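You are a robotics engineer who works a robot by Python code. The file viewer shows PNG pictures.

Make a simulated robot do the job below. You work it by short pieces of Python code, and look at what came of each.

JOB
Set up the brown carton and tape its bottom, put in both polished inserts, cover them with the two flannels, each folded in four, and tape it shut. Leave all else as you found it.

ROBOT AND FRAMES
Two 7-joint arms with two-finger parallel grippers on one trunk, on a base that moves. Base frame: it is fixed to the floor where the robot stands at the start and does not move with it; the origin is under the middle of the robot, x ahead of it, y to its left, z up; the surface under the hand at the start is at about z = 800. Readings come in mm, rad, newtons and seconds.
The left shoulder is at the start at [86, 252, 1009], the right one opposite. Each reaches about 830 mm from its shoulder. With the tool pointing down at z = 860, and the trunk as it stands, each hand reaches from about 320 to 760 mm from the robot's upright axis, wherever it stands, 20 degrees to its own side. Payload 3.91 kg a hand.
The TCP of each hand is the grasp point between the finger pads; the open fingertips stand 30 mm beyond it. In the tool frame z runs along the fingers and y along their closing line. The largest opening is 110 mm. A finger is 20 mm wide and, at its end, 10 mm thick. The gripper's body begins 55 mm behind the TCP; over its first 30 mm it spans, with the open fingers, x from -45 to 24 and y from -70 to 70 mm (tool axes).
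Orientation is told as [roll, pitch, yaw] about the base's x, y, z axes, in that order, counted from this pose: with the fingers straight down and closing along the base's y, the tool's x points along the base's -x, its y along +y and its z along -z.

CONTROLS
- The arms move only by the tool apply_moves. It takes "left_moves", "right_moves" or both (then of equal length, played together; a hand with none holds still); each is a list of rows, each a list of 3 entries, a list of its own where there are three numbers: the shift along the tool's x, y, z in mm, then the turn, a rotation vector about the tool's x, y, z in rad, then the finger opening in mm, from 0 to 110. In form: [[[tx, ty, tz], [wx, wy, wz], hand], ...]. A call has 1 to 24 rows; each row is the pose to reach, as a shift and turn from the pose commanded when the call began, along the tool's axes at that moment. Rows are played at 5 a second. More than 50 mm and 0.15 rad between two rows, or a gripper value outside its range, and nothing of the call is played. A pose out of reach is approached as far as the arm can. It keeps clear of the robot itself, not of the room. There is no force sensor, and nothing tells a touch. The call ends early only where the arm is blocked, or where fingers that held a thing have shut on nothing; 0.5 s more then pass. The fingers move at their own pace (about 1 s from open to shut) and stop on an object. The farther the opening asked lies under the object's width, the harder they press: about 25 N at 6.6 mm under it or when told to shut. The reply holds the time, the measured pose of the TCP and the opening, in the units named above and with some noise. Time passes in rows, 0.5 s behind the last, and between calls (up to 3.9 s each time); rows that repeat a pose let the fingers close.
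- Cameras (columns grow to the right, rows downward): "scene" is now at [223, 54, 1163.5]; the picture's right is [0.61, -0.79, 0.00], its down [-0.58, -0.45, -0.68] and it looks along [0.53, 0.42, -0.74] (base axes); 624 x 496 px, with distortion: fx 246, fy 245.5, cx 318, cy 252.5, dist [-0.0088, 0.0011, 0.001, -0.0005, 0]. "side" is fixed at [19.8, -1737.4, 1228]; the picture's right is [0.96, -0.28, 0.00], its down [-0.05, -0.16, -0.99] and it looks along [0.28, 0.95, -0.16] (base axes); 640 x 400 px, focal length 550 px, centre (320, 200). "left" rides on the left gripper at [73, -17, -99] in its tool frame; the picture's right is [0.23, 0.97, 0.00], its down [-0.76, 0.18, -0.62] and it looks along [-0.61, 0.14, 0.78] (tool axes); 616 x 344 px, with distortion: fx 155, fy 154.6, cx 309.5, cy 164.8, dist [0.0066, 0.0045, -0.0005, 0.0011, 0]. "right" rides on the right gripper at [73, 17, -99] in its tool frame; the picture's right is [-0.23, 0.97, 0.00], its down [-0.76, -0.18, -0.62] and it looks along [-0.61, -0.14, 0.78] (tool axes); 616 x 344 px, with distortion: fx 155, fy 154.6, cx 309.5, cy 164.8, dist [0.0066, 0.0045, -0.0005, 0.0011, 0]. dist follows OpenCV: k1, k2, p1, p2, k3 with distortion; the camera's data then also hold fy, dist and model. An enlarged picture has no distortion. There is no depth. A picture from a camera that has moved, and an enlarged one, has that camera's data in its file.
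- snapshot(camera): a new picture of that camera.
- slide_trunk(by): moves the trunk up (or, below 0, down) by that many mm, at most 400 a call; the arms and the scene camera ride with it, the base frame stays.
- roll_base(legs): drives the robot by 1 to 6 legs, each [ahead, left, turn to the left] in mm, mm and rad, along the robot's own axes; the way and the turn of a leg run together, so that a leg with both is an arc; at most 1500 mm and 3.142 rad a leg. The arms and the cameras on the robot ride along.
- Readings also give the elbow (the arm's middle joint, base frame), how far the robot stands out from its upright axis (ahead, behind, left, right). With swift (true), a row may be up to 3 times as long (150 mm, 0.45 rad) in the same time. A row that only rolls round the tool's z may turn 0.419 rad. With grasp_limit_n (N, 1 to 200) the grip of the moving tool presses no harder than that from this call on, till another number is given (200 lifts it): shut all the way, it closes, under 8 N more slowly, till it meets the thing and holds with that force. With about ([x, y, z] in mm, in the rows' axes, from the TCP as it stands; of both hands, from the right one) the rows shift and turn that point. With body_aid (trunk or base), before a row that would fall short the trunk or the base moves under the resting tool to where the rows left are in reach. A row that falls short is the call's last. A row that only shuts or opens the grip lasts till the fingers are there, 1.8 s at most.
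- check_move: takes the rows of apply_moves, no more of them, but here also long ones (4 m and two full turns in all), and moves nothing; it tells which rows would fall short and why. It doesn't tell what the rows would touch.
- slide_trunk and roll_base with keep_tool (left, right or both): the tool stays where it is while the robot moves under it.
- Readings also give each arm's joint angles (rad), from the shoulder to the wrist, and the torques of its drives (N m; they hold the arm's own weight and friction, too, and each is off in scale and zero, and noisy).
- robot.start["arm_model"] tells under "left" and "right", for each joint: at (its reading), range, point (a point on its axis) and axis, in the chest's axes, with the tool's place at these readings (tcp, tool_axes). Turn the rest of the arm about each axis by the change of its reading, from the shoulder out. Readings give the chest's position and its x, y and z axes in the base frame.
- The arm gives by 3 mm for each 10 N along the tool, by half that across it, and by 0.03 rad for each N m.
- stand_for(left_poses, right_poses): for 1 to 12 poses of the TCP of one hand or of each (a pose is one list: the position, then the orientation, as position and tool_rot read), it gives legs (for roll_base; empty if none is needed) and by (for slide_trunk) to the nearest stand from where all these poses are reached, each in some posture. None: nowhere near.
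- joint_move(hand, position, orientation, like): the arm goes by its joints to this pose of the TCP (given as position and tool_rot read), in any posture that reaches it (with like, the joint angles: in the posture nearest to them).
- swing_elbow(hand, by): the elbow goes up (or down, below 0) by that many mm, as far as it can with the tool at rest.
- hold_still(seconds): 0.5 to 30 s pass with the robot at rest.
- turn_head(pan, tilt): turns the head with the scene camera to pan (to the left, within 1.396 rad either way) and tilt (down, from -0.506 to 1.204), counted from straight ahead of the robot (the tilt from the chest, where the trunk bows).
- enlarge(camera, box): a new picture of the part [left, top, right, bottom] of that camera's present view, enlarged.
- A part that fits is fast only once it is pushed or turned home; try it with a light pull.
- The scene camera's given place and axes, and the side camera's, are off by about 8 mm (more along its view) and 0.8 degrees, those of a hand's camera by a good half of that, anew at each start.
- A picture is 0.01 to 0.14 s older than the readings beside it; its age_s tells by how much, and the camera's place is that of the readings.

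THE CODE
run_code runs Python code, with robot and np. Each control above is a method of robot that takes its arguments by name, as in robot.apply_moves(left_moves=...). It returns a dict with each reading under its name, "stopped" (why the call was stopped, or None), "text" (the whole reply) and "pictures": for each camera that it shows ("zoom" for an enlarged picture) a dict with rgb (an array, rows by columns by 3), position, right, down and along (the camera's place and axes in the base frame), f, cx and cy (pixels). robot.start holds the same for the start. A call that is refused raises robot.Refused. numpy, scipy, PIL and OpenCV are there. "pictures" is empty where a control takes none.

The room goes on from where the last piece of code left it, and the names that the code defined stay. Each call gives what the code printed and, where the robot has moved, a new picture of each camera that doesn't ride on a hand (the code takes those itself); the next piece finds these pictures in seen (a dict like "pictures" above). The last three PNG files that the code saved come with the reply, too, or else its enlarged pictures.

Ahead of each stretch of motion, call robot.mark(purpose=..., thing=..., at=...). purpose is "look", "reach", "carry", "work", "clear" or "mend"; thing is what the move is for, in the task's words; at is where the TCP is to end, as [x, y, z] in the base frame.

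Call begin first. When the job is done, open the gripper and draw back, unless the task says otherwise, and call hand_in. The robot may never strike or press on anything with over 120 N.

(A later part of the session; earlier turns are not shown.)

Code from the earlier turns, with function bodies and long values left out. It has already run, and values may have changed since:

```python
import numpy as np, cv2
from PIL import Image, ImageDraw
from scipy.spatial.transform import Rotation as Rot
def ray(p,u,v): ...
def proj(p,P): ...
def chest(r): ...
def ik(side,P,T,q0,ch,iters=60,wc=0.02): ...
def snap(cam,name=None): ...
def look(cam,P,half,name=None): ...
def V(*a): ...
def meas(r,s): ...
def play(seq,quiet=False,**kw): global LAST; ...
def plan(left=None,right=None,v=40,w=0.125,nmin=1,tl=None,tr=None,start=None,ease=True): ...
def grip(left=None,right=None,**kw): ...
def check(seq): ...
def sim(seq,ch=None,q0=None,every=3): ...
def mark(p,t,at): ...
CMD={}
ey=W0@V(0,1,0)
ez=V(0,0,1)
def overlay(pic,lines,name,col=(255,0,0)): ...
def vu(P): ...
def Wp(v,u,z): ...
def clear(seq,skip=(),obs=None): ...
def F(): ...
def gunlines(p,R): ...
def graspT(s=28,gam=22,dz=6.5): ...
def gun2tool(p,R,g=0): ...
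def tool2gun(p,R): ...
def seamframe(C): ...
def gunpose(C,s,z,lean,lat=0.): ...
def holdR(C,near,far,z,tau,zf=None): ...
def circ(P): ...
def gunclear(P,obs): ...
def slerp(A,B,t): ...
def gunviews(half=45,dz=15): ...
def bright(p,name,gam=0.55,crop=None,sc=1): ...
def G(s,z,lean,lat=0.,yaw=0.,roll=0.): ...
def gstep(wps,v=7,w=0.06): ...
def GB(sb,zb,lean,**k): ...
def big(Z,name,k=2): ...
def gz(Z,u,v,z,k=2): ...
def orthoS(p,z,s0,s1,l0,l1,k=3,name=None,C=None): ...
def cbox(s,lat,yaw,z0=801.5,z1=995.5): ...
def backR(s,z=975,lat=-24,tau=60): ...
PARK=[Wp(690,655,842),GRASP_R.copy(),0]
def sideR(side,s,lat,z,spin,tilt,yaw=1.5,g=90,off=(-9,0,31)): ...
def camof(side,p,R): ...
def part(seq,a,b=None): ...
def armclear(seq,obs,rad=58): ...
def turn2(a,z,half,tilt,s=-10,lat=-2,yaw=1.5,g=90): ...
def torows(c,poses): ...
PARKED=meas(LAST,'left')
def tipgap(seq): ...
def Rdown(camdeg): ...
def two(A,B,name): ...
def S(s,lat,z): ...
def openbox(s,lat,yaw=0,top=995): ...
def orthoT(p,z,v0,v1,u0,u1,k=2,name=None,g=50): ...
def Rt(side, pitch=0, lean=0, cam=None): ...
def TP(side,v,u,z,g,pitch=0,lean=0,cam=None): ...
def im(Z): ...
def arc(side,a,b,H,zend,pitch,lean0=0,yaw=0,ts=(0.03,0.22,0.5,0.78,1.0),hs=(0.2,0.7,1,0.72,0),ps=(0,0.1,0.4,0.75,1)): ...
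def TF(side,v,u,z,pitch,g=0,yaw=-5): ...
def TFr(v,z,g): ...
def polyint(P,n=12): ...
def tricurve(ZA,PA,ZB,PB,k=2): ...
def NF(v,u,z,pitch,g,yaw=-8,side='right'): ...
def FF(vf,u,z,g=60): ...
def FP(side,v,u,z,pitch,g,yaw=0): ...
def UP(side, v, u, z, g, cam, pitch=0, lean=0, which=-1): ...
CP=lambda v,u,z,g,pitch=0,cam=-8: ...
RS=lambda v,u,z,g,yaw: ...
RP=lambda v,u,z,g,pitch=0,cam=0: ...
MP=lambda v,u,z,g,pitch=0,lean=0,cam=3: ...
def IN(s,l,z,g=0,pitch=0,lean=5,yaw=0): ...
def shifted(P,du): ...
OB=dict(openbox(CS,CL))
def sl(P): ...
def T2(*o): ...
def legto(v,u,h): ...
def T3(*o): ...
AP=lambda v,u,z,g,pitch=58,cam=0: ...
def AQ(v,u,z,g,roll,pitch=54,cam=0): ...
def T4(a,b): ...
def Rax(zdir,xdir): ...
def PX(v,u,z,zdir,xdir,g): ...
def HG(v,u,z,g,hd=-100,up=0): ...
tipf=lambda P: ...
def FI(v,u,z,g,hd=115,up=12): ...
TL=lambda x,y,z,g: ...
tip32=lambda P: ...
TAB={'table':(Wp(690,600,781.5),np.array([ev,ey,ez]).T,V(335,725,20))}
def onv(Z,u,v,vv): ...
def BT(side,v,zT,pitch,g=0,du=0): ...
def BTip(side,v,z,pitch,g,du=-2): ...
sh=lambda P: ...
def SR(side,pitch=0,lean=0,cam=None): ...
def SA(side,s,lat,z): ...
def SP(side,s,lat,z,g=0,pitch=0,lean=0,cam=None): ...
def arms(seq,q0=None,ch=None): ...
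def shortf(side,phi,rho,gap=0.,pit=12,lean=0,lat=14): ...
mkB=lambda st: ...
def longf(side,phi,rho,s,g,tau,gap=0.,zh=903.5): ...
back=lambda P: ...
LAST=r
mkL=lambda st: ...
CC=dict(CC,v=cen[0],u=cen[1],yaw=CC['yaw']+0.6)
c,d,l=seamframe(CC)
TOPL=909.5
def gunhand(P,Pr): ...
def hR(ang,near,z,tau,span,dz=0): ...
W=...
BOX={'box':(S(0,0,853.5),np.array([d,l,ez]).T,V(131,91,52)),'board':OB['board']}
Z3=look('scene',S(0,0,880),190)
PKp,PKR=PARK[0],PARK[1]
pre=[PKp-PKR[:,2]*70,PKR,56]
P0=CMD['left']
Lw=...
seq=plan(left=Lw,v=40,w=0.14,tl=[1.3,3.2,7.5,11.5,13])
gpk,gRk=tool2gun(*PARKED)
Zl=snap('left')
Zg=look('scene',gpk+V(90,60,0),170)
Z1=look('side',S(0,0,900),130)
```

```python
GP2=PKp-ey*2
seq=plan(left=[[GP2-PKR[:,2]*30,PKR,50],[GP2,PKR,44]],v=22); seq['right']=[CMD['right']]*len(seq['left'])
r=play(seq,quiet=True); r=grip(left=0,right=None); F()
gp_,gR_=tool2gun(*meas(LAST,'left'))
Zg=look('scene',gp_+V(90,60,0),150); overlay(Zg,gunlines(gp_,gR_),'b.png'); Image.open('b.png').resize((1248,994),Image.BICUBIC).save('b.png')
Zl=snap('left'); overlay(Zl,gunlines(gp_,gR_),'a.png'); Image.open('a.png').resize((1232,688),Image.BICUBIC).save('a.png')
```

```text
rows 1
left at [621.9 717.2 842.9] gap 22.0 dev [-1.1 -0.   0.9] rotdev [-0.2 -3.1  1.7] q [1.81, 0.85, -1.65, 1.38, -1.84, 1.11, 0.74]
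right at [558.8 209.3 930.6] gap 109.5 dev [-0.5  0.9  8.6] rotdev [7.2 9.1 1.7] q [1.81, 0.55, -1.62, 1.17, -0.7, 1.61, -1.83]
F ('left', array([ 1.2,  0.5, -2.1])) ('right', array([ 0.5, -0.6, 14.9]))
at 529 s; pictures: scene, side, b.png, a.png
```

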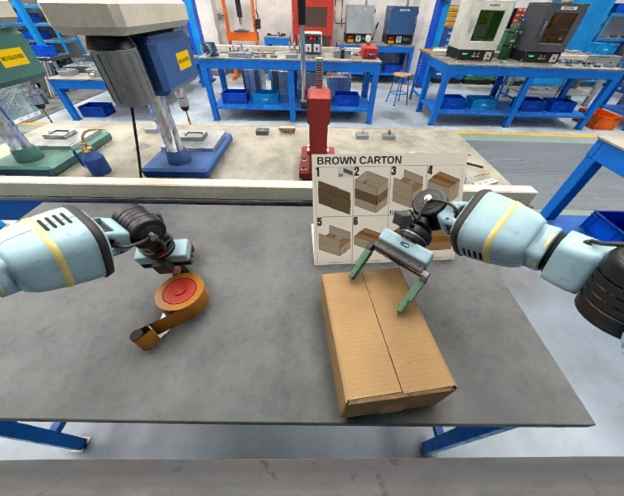

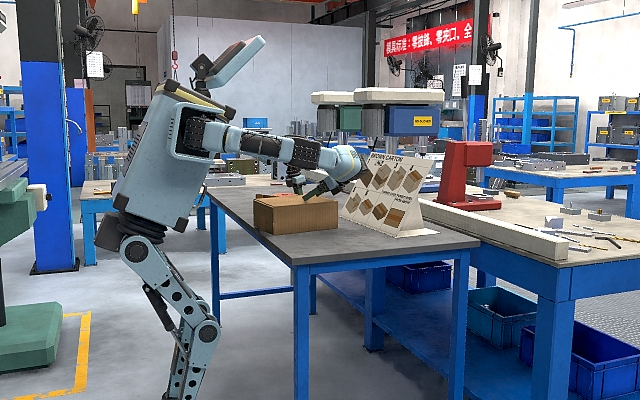

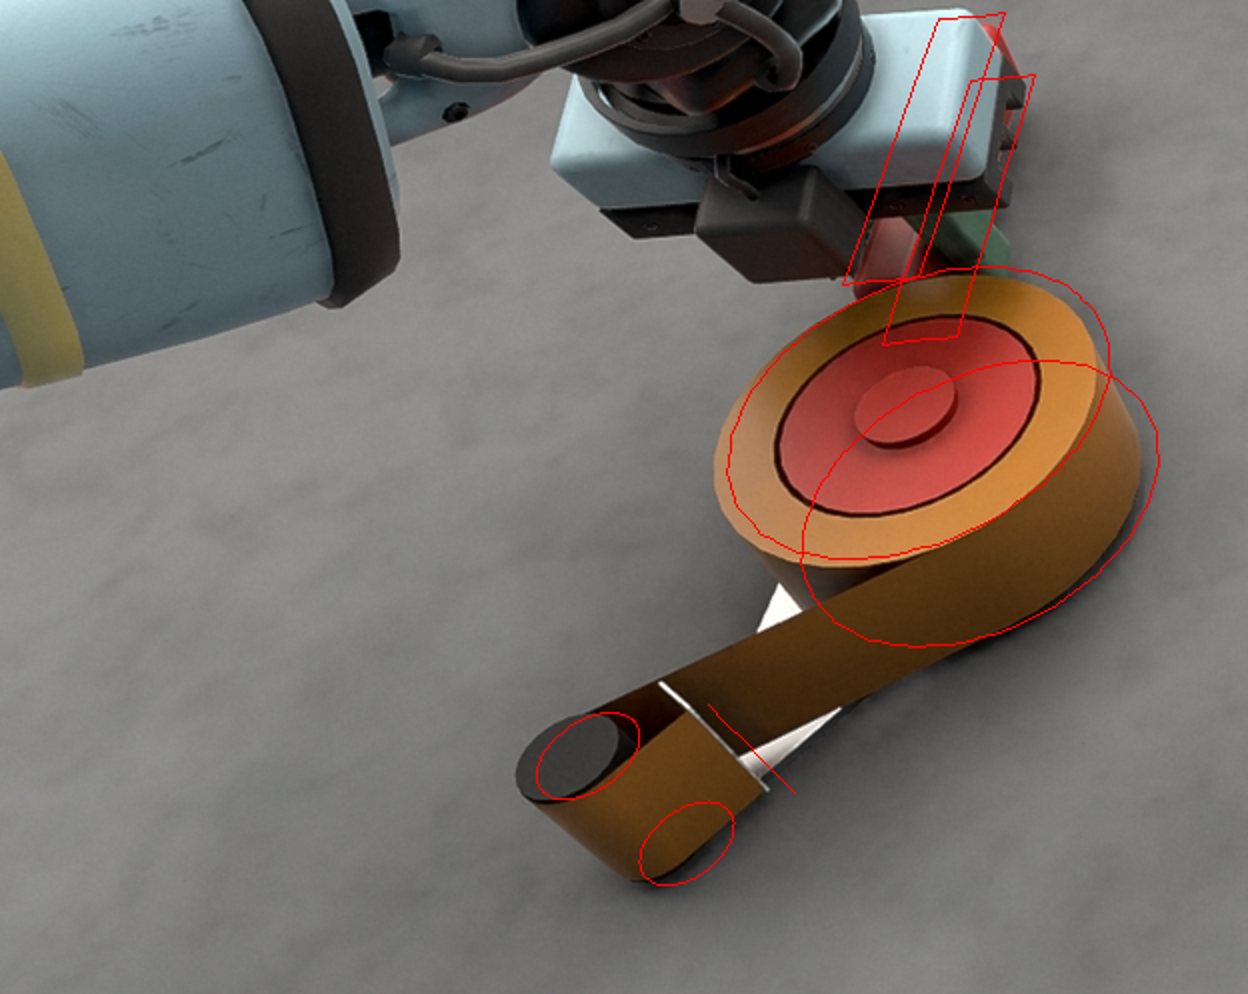

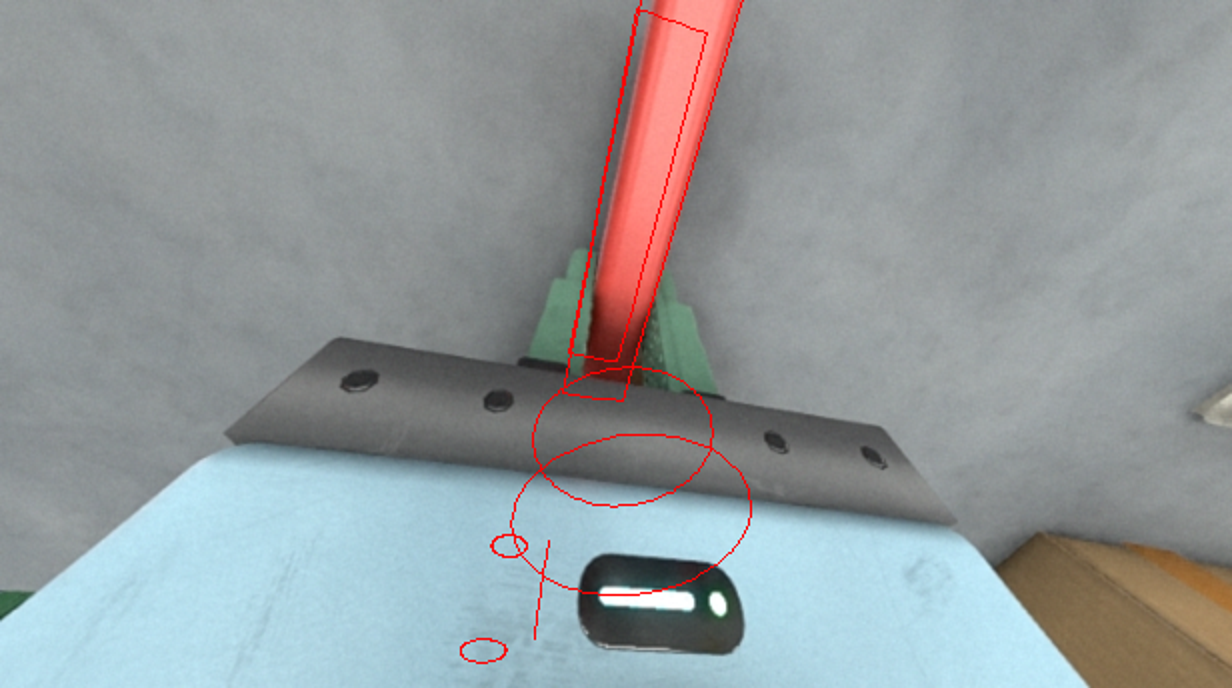

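```python
from scipy.spatial.transform import Slerp
SNl,SFl=-131.5,130.
kw=dict(lat=-5,yaw=0)
PRE=G(SNl-12-5-16,TOPL-46,-28,**kw)
P0=CMD['left']; sl_=Slerp([0,1],Rot.from_matrix([P0[1],PRE[1]])); Ri=lambda t:sl_(t).as_matrix()
Lw=[[P0[0]+ez*55,P0[1],0],[Wp(650,610,990),Ri(0.2),0],[Wp(530,470,1075),Ri(0.55),0],[Wp(410,320,1100),Ri(0.88),0],G(SNl-48,TOPL-25,-28,lat=45),PRE]
seq=plan(left=Lw,v=36,w=0.11); seq['right']=[CMD['right']]*len(seq['left'])
OG=dict(BOX,**TAB)
print(len(seq['left'])); gunclear(seq['left'][1:],OG); clear(seq,obs=OG); arms(seq); sim({'left':seq['left']},every=4); check({'left':seq['left']})
print([np.round(vu(tool2gun(p[0],p[1])[0])).tolist() for p in seq['left'][::3]])
ch=chest(LAST); q=np.array([1.5,0.8,-1.2,2.0,-0.5,0.8,-1.5])
for P in [PRE,G(SFl+12,TOPL-5,9,**kw),G(SFl+5,TOPL-55,9,**kw),G(SFl+40,TOPL-55,-1.5,**kw)]:
    q,e1,e2,pts=ik('left',P[0],P[1],q,ch,iters=80); print('err',round(e1),np.round(q,2).tolist(),'d',round(np.linalg.norm(pts[5]-pts[1])))
```

```text
25
gun {'box/roller': (7.9, 19), 'box/blade': (27.6, 18)}
left {'table/f': (30, 0)}
right {'box/f': (-9, 0), 'box/body': (12, 0)}
hand-hand 166 24
arm-arm (117, 24, 'hand', 'up')
left 0 p [623. 717. 863.] err 0 0.00 [1.83, 0.86, -1.62, 1.39, -1.83, 1.17, 0.73] elbow [ 291.  808. 1111.] wrist [ 575.  706. 1047.]
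left 4 p [598. 685. 973.] err 0 0.00 [1.88, 1.06, -1.44, 1.72, -1.75, 1.15, 0.68] elbow [ 239.  846. 1135.] wrist [ 516.  710. 1143.]
left 8 p [ 541.  606. 1040.] err 0 0.00 [1.76, 1.24, -1.25, 2.09, -1.7, 0.87, 0.66] elbow [ 181.  870. 1132.] wrist [ 428.  688. 1168.]
left 12 p [ 470.  503. 1079.] err 0 0.00 [1.58, 1.29, -1.13, 2.41, -1.92, 0.51, 0.8] elbow [ 161.  874. 1118.] wrist [ 353.  634. 1149.]
left 14 p [ 438.  455. 1090.] err 7 0.03 [1.38, 1.21, -1.0, 2.47, -2.02, 0.36, 0.74] elbow [ 172.  866. 1086.] wrist [ 341.  611. 1127.]
left 15 p [ 422.  431. 1094.] err 13 0.06 [1.27, 1.14, -0.94, 2.47, -1.99, 0.3, 0.61] elbow [ 181.  856. 1060.] wrist [ 342.  597. 1112.]
left 16 p [ 405.  404. 1097.] err 18 0.08 [1.17, 1.03, -0.89, 2.47, -1.96, 0.27, 0.45] elbow [ 192.  839. 1026.] wrist [ 341.  578. 1095.]
left 17 p [ 386.  374. 1100.] err 21 0.09 [1.05, 0.89, -0.84, 2.47, -1.95, 0.27, 0.29] elbow [202. 811. 982.] wrist [ 337.  551. 1077.]
left 18 p [ 368.  344. 1100.] err 24 0.10 [0.94, 0.72, -0.81, 2.47, -1.97, 0.32, 0.15] elbow [203. 770. 934.] wrist [ 330.  519. 1062.]
left 19 p [ 347.  315. 1098.] err 24 0.11 [0.82, 0.56, -0.8, 2.47, -2.0, 0.38, -0.0] elbow [192. 724. 892.] wrist [ 317.  487. 1046.]
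left 20 p [ 327.  286. 1095.] err 23 0.10 [0.69, 0.4, -0.81, 2.47, -2.05, 0.45, -0.15] elbow [168. 672. 856.] wrist [ 299.  455. 1033.]
left 21 p [ 311.  255. 1090.] err 17 0.07 [0.56, 0.24, -0.83, 2.47, -2.14, 0.56, -0.26] elbow [134. 615. 832.] wrist [ 277.  423. 1026.]
left 22 p [ 307.  221. 1083.] err 4 0.02 [0.44, 0.08, -0.86, 2.47, -2.3, 0.69, -0.29] elbow [100. 558. 822.] wrist [ 258.  394. 1030.]
left 24 p [ 332.  183. 1064.] err 0 0.00 [0.47, 0.01, -0.89, 2.32, -2.3, 0.65, -0.35] elbow [112. 534. 824.] wrist [ 279.  359. 1016.]
left 25 left hand would fall short: row 15, 16, 17, 18, 19, 20, 21, 22, 23, 24 (row 15: joint 4 at its end (1 is at the shoulder); short by 31.0 mm and 0.105 rad; another posture of the arm reaches the last pose; with body_aid the robot looks for a place from which the rows are in reach)
[[489.0, 655.0, 858.0], [475.0, 655.0, 926.0], [453.0, 636.0, 935.0], [424.0, 582.0, 936.0], [400.0, 507.0, 925.0], [388.0, 425.0, 911.0], [363.0, 321.0, 903.0], [322.0, 218.0, 890.0], [338.0, 143.0, 863.0]]
err 0 [1.27, 0.33, -1.51, 2.32, -0.61, -0.47, -1.55] d 310
err 0 [1.61, 0.11, -1.14, 0.85, -0.25, 0.6, -0.94] d 608
err 0 [1.52, 0.07, -1.11, 0.79, -0.26, 0.66, -1.04] d 614
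err 0 [1.55, 0.04, -1.06, 0.72, -0.3, 0.74, -1.19] d 620
at 529 s; pictures: scene, side
```

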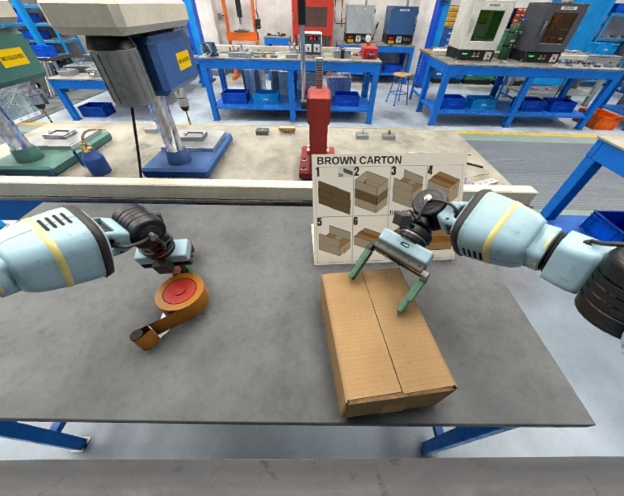

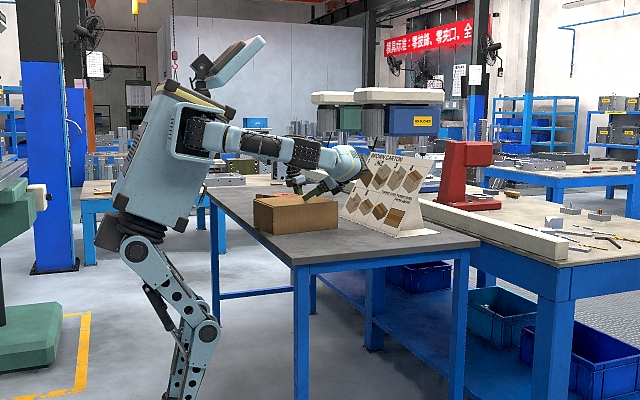

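```python
PM=G(-20,950,-12,lat=150)
sl_=Slerp([0,1],Rot.from_matrix([P0[1],PM[1]])); Ri=lambda t:sl_(t).as_matrix()
print(np.round(vu(PM[0])))
Lw=[[P0[0]+ez*55,P0[1],0],[Wp(680,615,990),Ri(0.25),0],[Wp(640,480,1085),Ri(0.65),0],PM,G(-95,945,-18,lat=60),G(-152,932,-24,lat=8),G(-166,895,-27,**kw),PRE]
seq=plan(left=Lw,v=36,w=0.11); seq['right']=[CMD['right']]*len(seq['left'])
print(len(seq['left'])); gunclear(seq['left'][1:],OG); clear(seq,obs=OG); arms(seq); sim({'left':seq['left']},every=2); check({'left':seq['left']})
print(min(min(gunhand(p,CMD['right']).values()) for p in seq['left']))
```

```text
[ 524.  332. 1139.]
29
gun {'box/roller': (21.0, 25)}
left {'table/f': (30, 0)}
right {'box/f': (-9, 0), 'box/body': (12, 0)}
hand-hand 151 22
arm-arm (114, 27, 'hand', 'up')
left 0 p [623. 717. 863.] err 0 0.00 [1.83, 0.86, -1.62, 1.39, -1.83, 1.17, 0.73] elbow [ 291.  808. 1111.] wrist [ 575.  706. 1047.]
left 2 p [622. 712. 931.] err 0 0.00 [1.9, 0.92, -1.53, 1.49, -1.78, 1.24, 0.7] elbow [ 277.  821. 1132.] wrist [ 565.  711. 1113.]
left 4 p [619. 694. 967.] err 0 0.00 [1.86, 1.01, -1.43, 1.59, -1.7, 1.13, 0.61] elbow [ 252.  838. 1131.] wrist [ 540.  725. 1136.]
left 6 p [616. 672. 999.] err 0 0.00 [1.81, 1.07, -1.32, 1.67, -1.59, 1.01, 0.51] elbow [ 233.  848. 1127.] wrist [ 519.  733. 1150.]
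left 8 p [ 610.  637. 1030.] err 0 0.00 [1.75, 1.1, -1.23, 1.75, -1.49, 0.88, 0.42] elbow [ 222.  853. 1120.] wrist [ 502.  728. 1157.]
left 10 p [ 603.  595. 1057.] err 0 0.00 [1.67, 1.1, -1.14, 1.83, -1.39, 0.73, 0.33] elbow [ 219.  853. 1110.] wrist [ 490.  712. 1155.]
left 12 p [ 592.  547. 1082.] err 0 0.00 [1.59, 1.07, -1.07, 1.9, -1.3, 0.58, 0.21] elbow [ 223.  848. 1094.] wrist [ 481.  687. 1146.]
left 14 p [ 573.  502. 1103.] err 0 0.00 [1.47, 1.02, -0.97, 1.97, -1.17, 0.46, 0.04] elbow [ 228.  840. 1071.] wrist [ 471.  660. 1133.]
left 16 p [ 545.  459. 1122.] err 0 0.00 [1.32, 0.93, -0.85, 2.04, -1.04, 0.37, -0.18] elbow [ 233.  824. 1034.] wrist [ 456.  627. 1116.]
left 18 p [ 506.  406. 1137.] err 0 0.00 [1.21, 0.8, -0.79, 2.14, -1.02, 0.29, -0.34] elbow [243. 796. 995.] wrist [ 435.  578. 1099.]
left 20 p [ 467.  346. 1140.] err 0 0.00 [1.46, 0.8, -1.17, 2.25, -1.19, -0.02, -0.21] elbow [ 277.  794. 1035.] wrist [ 404.  519. 1094.]
left 22 p [ 429.  286. 1140.] err 0 0.00 [1.84, 0.68, -1.62, 2.33, -0.9, -0.42, -0.5] elbow [ 332.  766. 1108.] wrist [ 367.  460. 1095.]
left 24 p [ 384.  232. 1138.] err 0 0.00 [1.88, 0.48, -1.71, 2.39, -0.71, -0.64, -0.79] elbow [ 371.  711. 1112.] wrist [ 325.  406. 1091.]
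left 26 p [ 340.  188. 1112.] err 0 0.00 [1.78, 0.29, -1.76, 2.39, -0.71, -0.78, -1.03] elbow [ 389.  653. 1078.] wrist [ 284.  363. 1064.]
left 28 p [ 332.  183. 1064.] err 0 0.00 [1.6, 0.3, -1.79, 2.32, -0.87, -0.7, -1.09] elbow [ 368.  655. 1021.] wrist [ 279.  359. 1016.]
left 29 every row is in reach
122
at 529 s; pictures: scene, side
```

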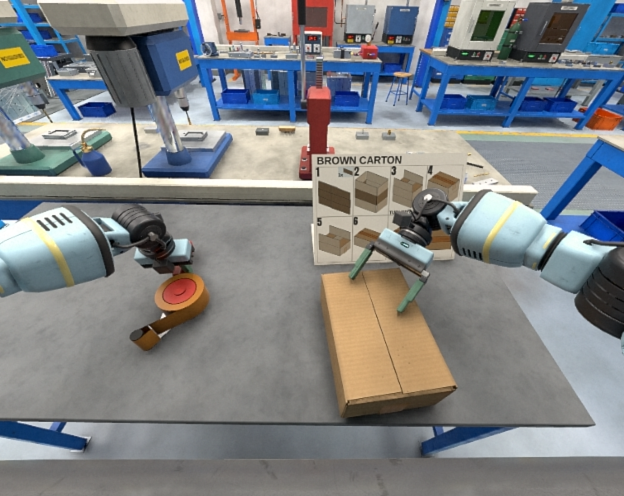

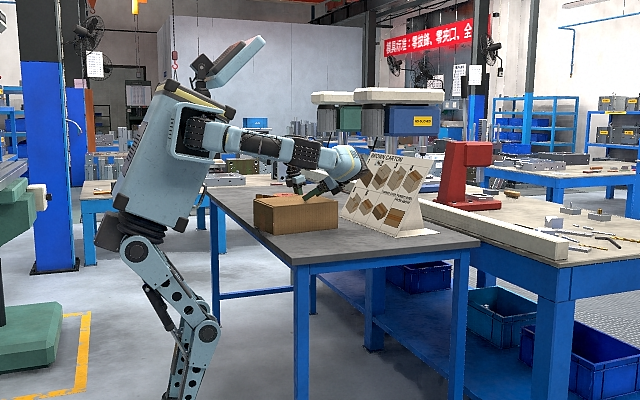

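```python
mark('carry','tape gun',PRE[0])
r=play(part(seq,0,24)); F()
def gv(half=60,dz=20,sh=140):
    gp_,gR_=tool2gun(*meas(LAST,'left')); print('roller',np.round(sl(gp_),1),'axis',np.round([gR_[:,2]@d,gR_[:,2]@l,gR_[2,2]],3))
    Zb=look('side',gp_+ez*dz,half); overlay(Zb,gunlines(gp_,gR_),'a.png'); Image.open('a.png').resize((1280,800),Image.BICUBIC).save('a.png')
    Zs=look('scene',gp_+ez*dz,sh); overlay(Zs,gunlines(gp_,gR_),'b.png'); Image.open('b.png').resize((1248,994),Image.BICUBIC).save('b.png')
    Zr=look('right',gp_+ez*dz,half*1.3); overlay(Zr,gunlines(gp_,gR_),'c.png'); Image.open('c.png').resize((1232,692),Image.BICUBIC).save('c.png')
    return Zb,Zs,Zr
Zb,Zs,Zr=gv(130,90)
```

```text
rows 24
left at [ 407.2  257.7 1140.3] gap 22.0 dev [-0.4 -0.5  0.4] rotdev [-0.1 -4.6 -3.9] q [1.83, 0.59, -1.64, 2.36, -0.77, -0.5, -0.7]
right at [558.9 209.3 930.6] gap 109.5 dev [-0.4  0.9  8.6] rotdev [7.2 9.1 1.7] q [1.81, 0.55, -1.62, 1.17, -0.7, 1.61, -1.83]
F ('left', array([-0. , -1.3, -3.9])) ('right', array([ 0.4, -1.7, 15.9]))
roller [-104.7   49.5  944.2] axis [ 0.  1. -0.]
at 535 s; pictures: scene, side, a.png, b.png, c.png
```

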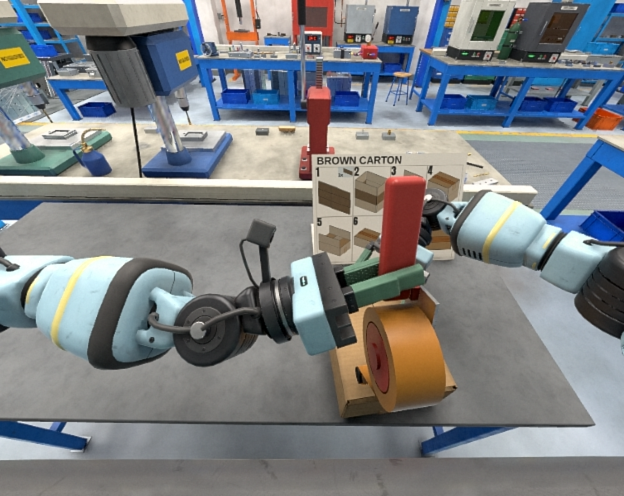

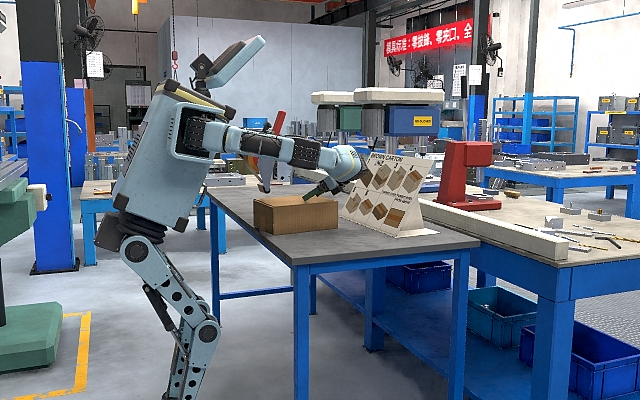

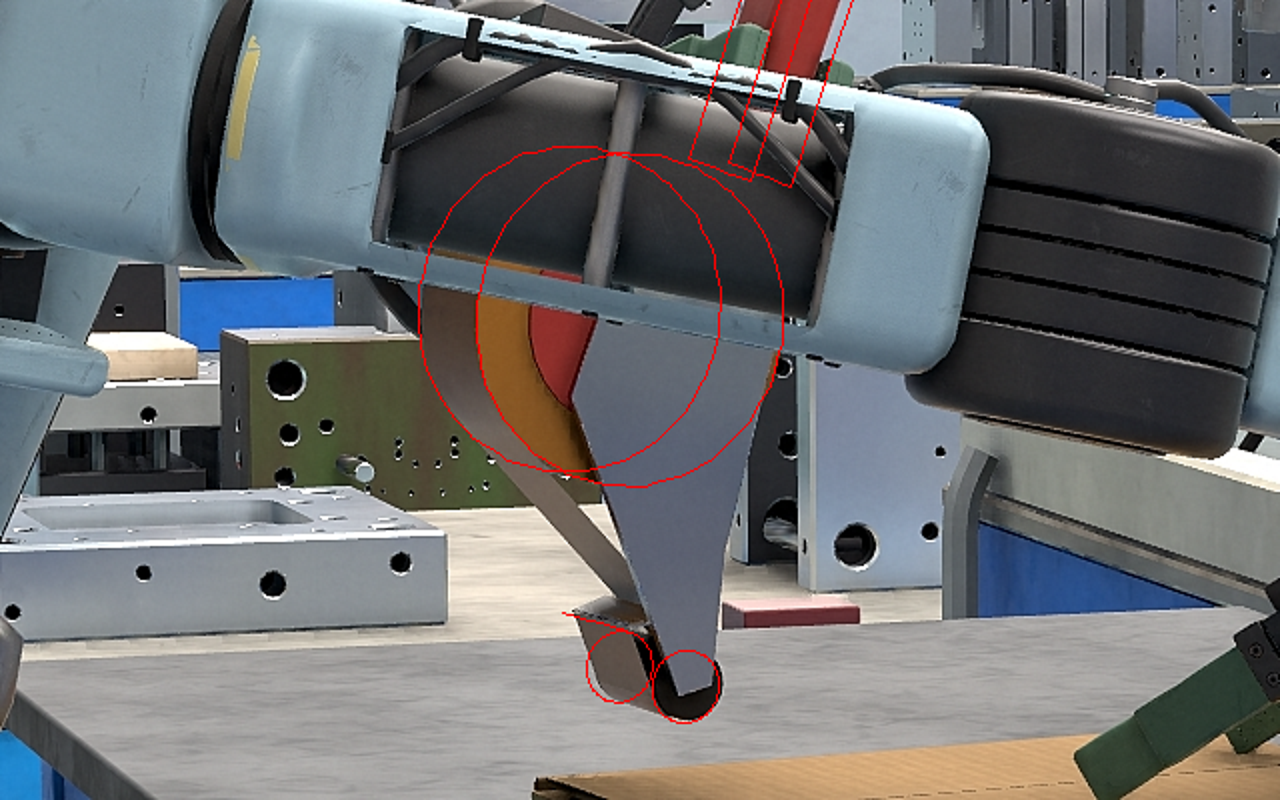

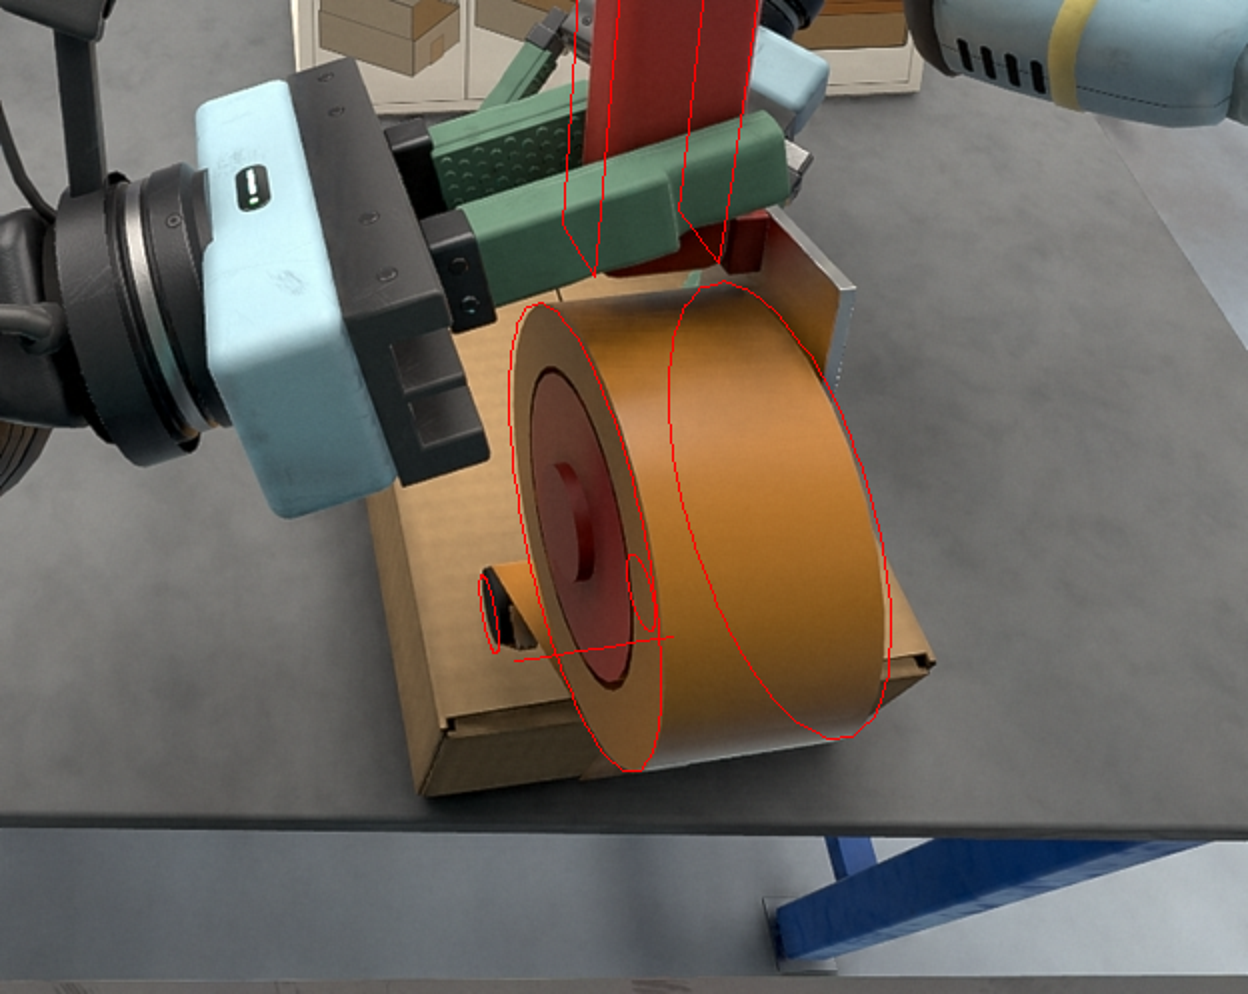

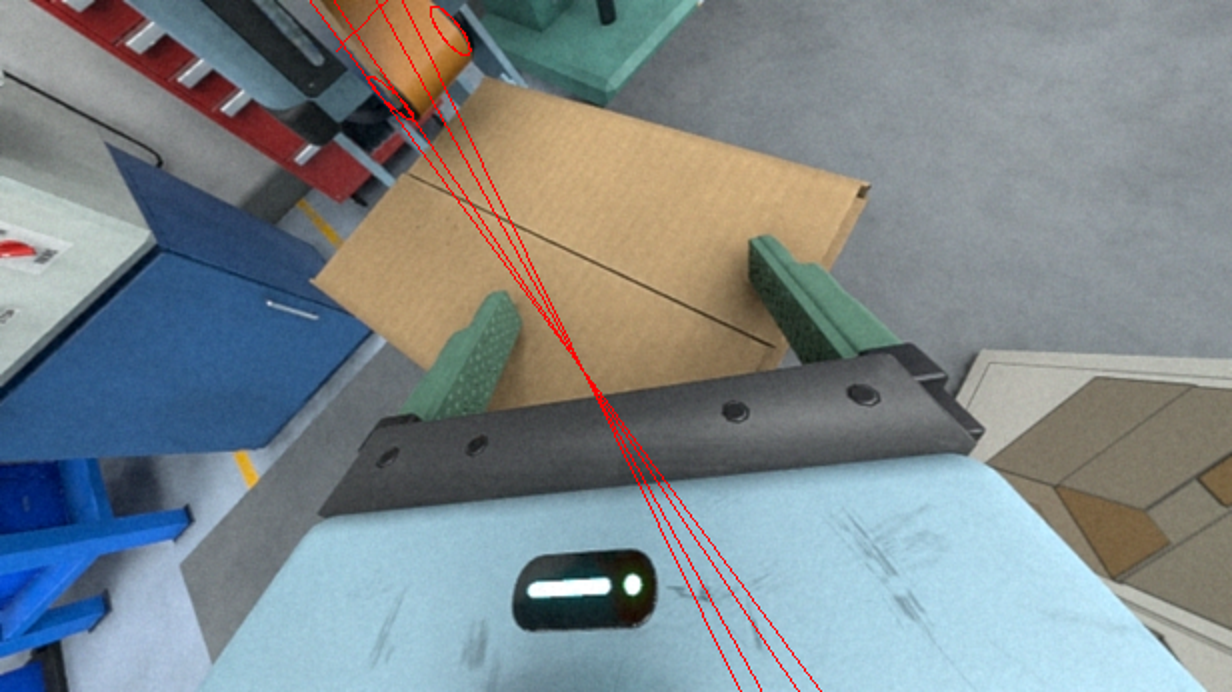

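```python
kw=dict(lat=0,yaw=0)
PRE=G(SNl-12-3-12,TOPL-46,-28,**kw)
seq=plan(left=[G(-150,933,-24,lat=10),G(-163,897,-27,**kw),PRE],v=28,w=0.11); seq['right']=[CMD['right']]*len(seq['left'])
gunclear(seq['left'],OG); check({'left':seq['left']})
r=play(seq); F()
Zb,Zs,Zr=gv(60,20,110)
```

```text
gun {'box/roller': (15.5, 6)}
left 7 every row is in reach
rows 7
left at [ 335.8  189.6 1063.8] gap 22.0 dev [-1.1  0.   0. ] rotdev [-2.   0.6 -3.4] q [1.72, 0.3, -1.88, 2.33, -0.94, -0.78, -0.96]
right at [558.9 209.3 930.6] gap 109.5 dev [-0.4  0.9  8.6] rotdev [7.2 9.1 1.7] q [1.81, 0.55, -1.62, 1.17, -0.7, 1.61, -1.83]
F ('left', array([ 0.3, -1.5, -3.9])) ('right', array([ 0.6, -1.1, 15.5]))
roller [-159.8   -0.   863.5] axis [ 0.  1. -0.]
at 537 s; pictures: scene, side, a.png, b.png, c.png
```

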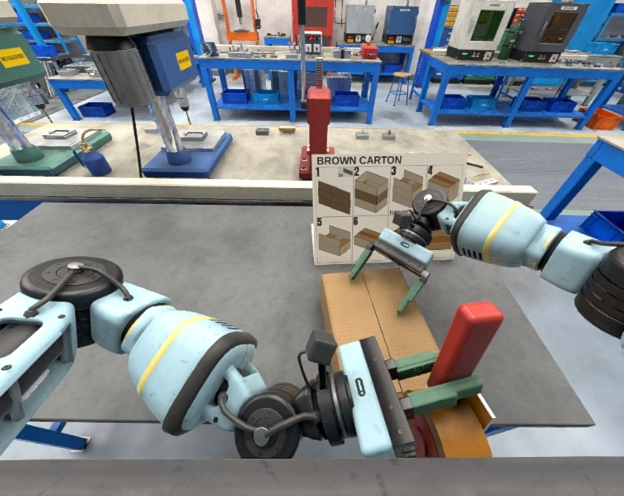

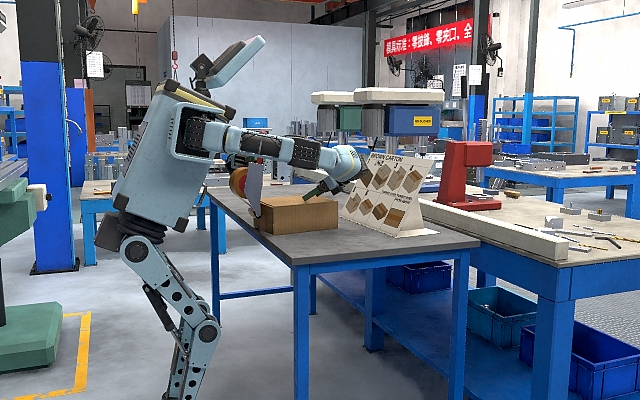

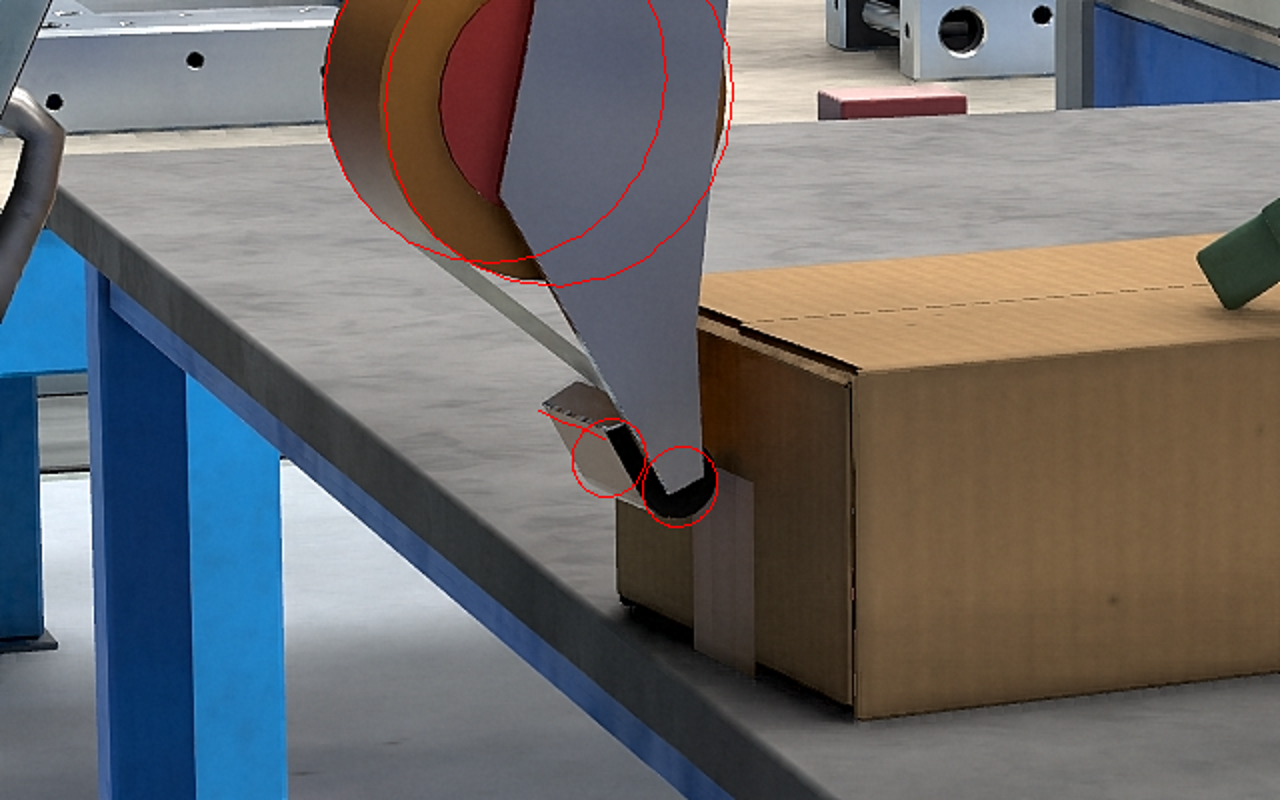

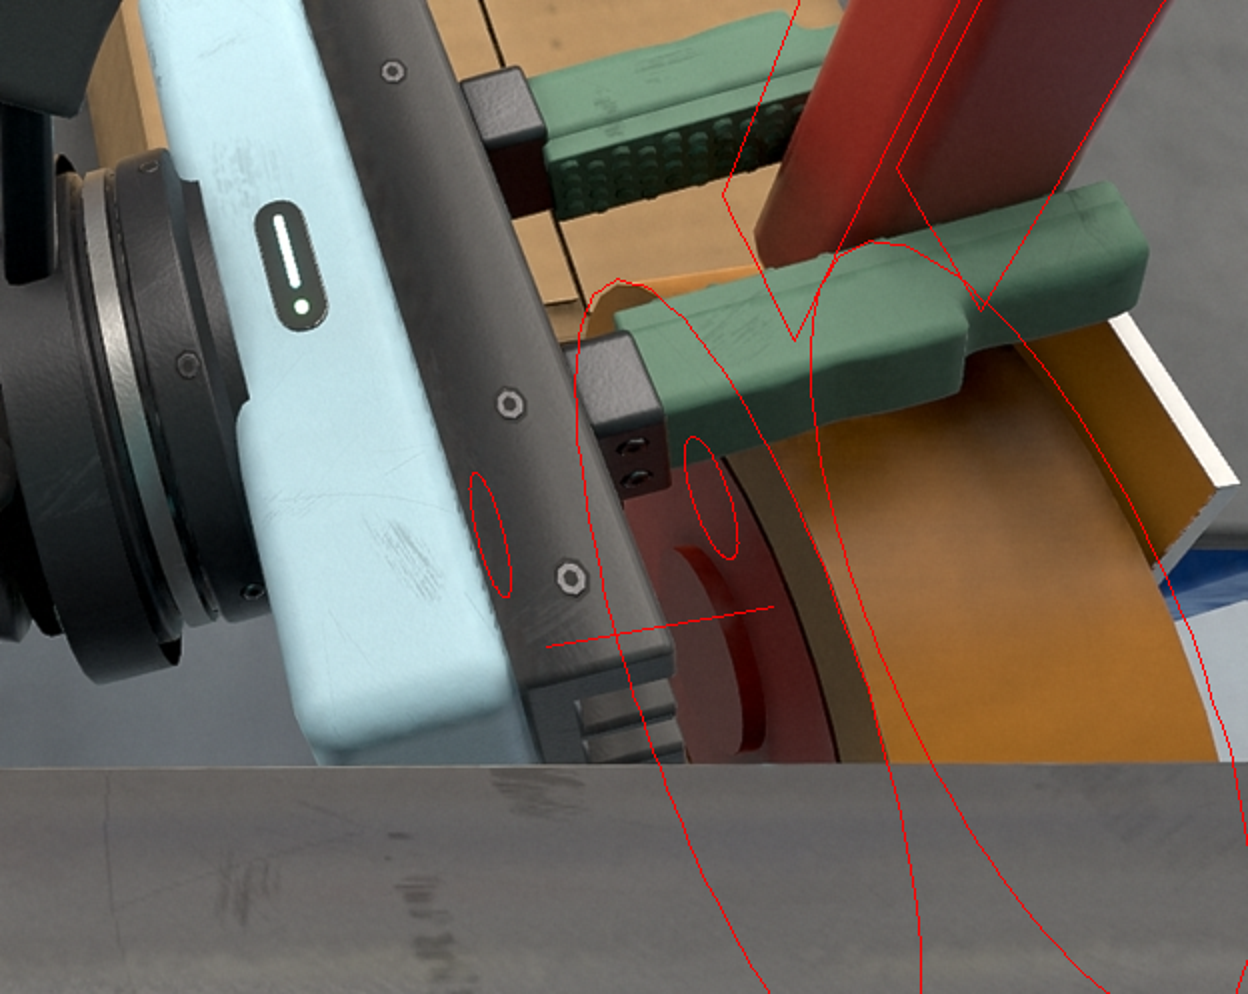

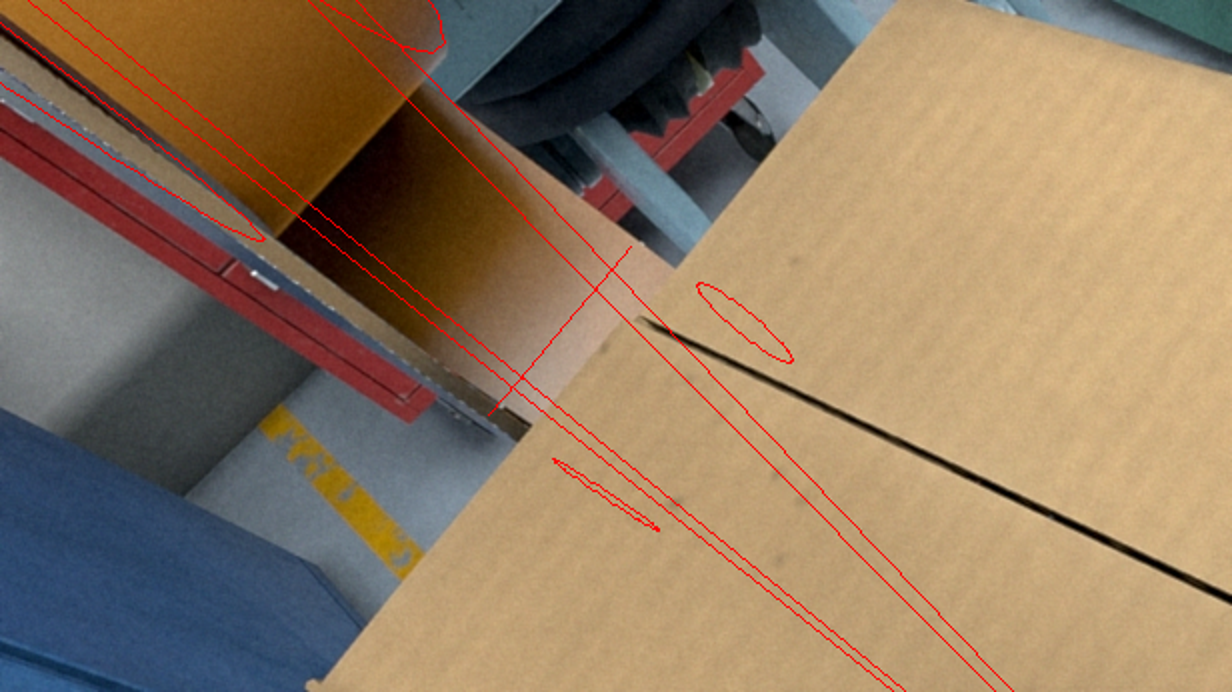

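```python
def onl(Z,u,v,lat):
    o,dd=ray(Z,u/2,v/2); a=sl(o); b=sl(o+dd)-a; return np.round(a+b*(lat-a[1])/b[1],1)
Zb=look('side',S(-140,-20,880),40); big(Zb,'a.png')
gp_,gR_=tool2gun(*meas(LAST,'left'))
for n,P in [('roller R end',gp_-l*27),('seam end',S(-129,0,906)),('R flap corner',S(-129,-91,906))]: print(n,np.round(proj(Zb,P)[0]*2,1))
```

```text
roller R end [597.  468.8]
seam end [653.7 305.9]
R flap corner [781.9 350.8]
at 537 s; pictures: a.png
```

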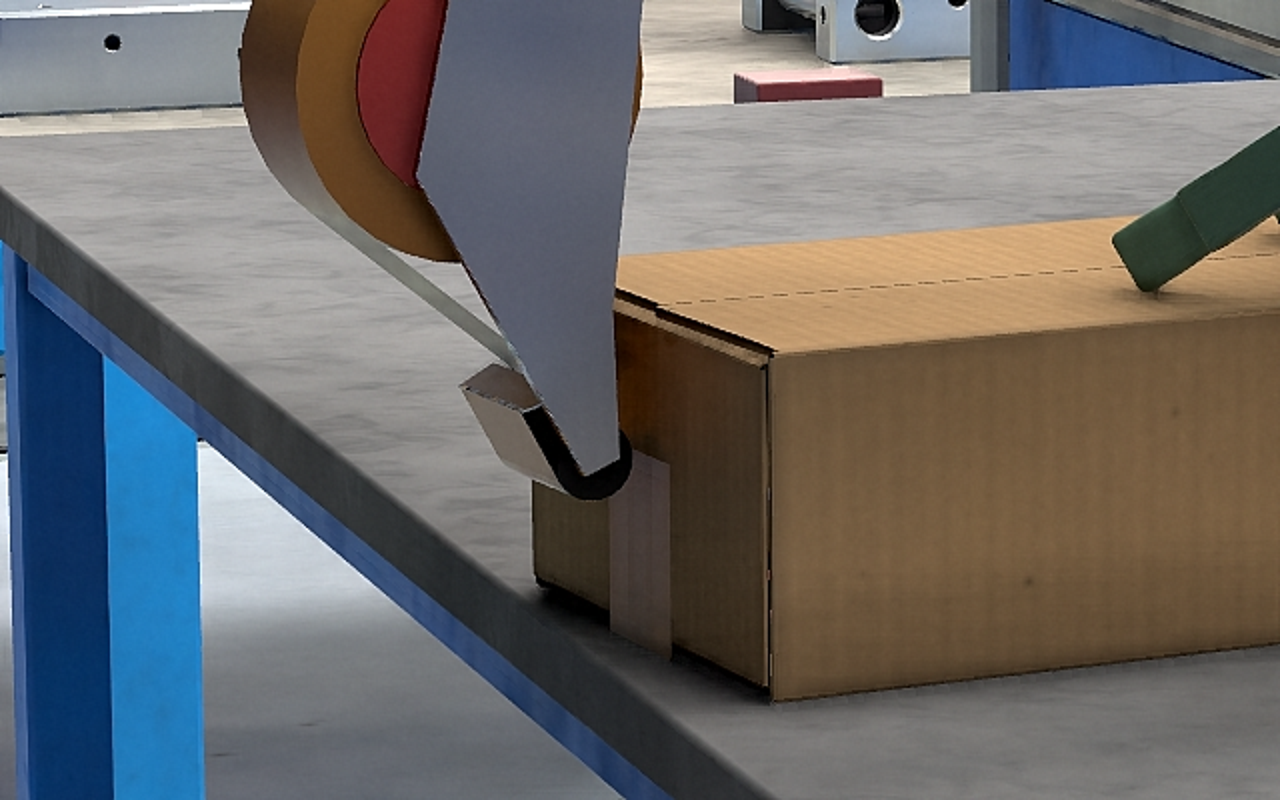

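```python
kw=dict(lat=-1,yaw=0)
mark('work','tape on the top seam',G(-133,857.5,-28,**kw)[0])
gstep([G(-146,858,-28,**kw),G(-133,857.5,-28,**kw)],v=6)
Zb=look('side',S(-100,-20,880),40); big(Zb,'a.png')
```

```text
rows 6
left at [ 359.2  194.  1058. ] gap 22.2 dev [-2.8 -0.6  0.2] rotdev [-5.  26.6 -7.2] q [1.7, 0.34, -1.85, 2.27, -0.99, -0.7, -0.86]
right at [558.5 209.1 930.6] gap 109.5 dev [-0.8  0.7  8.6] rotdev [7.2 9.1 1.7] q [1.81, 0.55, -1.62, 1.17, -0.7, 1.61, -1.83]
F ('left', array([-2.9,  0.8, -6.2])) ('right', array([ 1.1, -2.2, 16.1]))
roller [-141.3   -0.6  858.1] t7 [-1.42, -0.84]
at 539 s; pictures: scene, side, a.png
```

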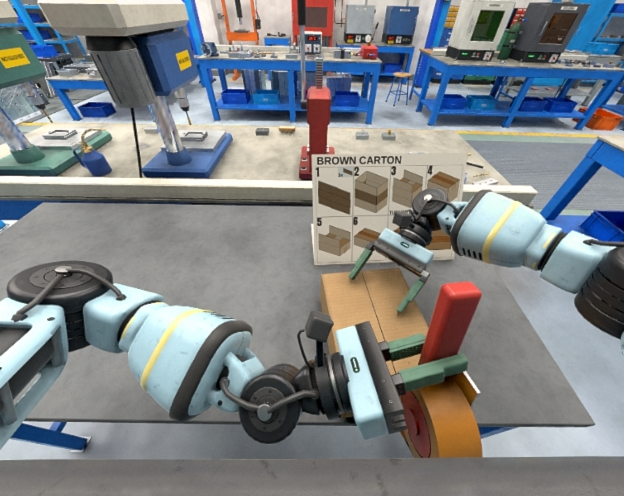

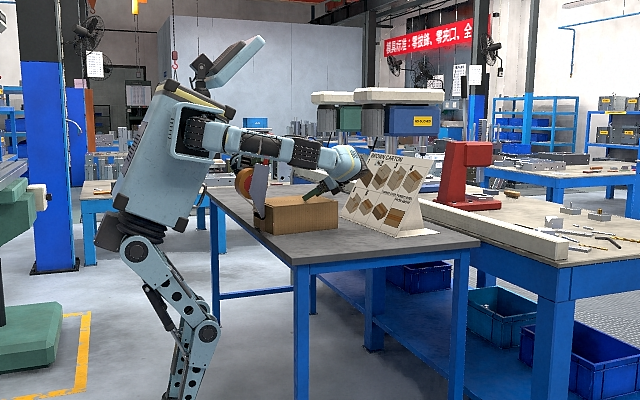

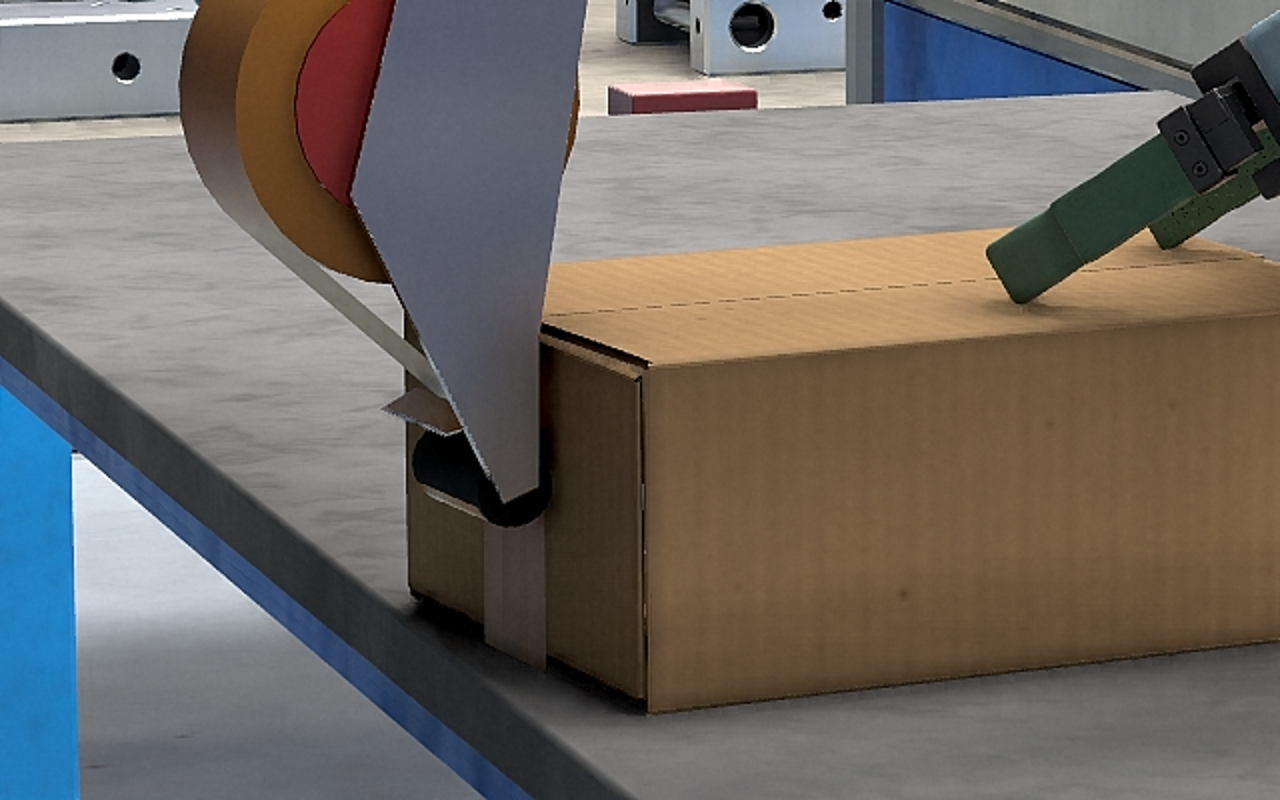

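```python
wps=[G(-133.3,875,-28,**kw),G(-134,895,-28,**kw),G(-134.3,904,-27,**kw),G(-133.5,909.5,-26,**kw),G(-130.5,912.5,-25,**kw),G(-122,913.3,-23,**kw),G(-100,913.3,-20,**kw)]
gstep(wps,v=7)
Zb=look('side',S(-100,-20,880),40); big(Zb,'a.png')
Zr=look('right',S(-80,0,910),70); big(Zr,'b.png')
```

```text
rows 17
left at [ 419.9  209.3 1113.9] gap 22.0 dev [-1.1  0.2  3.9] rotdev [-5.4  6.2 -2.5] q [1.8, 0.42, -1.69, 2.22, -0.84, -0.56, -0.68]
right at [558.5 209.3 930.6] gap 109.5 dev [-0.8  0.9  8.6] rotdev [7.2 9.1 1.7] q [1.81, 0.55, -1.62, 1.17, -0.7, 1.61, -1.83]
F ('left', array([-0.2,  0.4,  3.2])) ('right', array([ 0.9, -0.9, 14.9]))
roller [-102.4   -1.2  917.5] t7 [-0.03, -0.39]
at 542 s; pictures: scene, side, a.png, b.png
```

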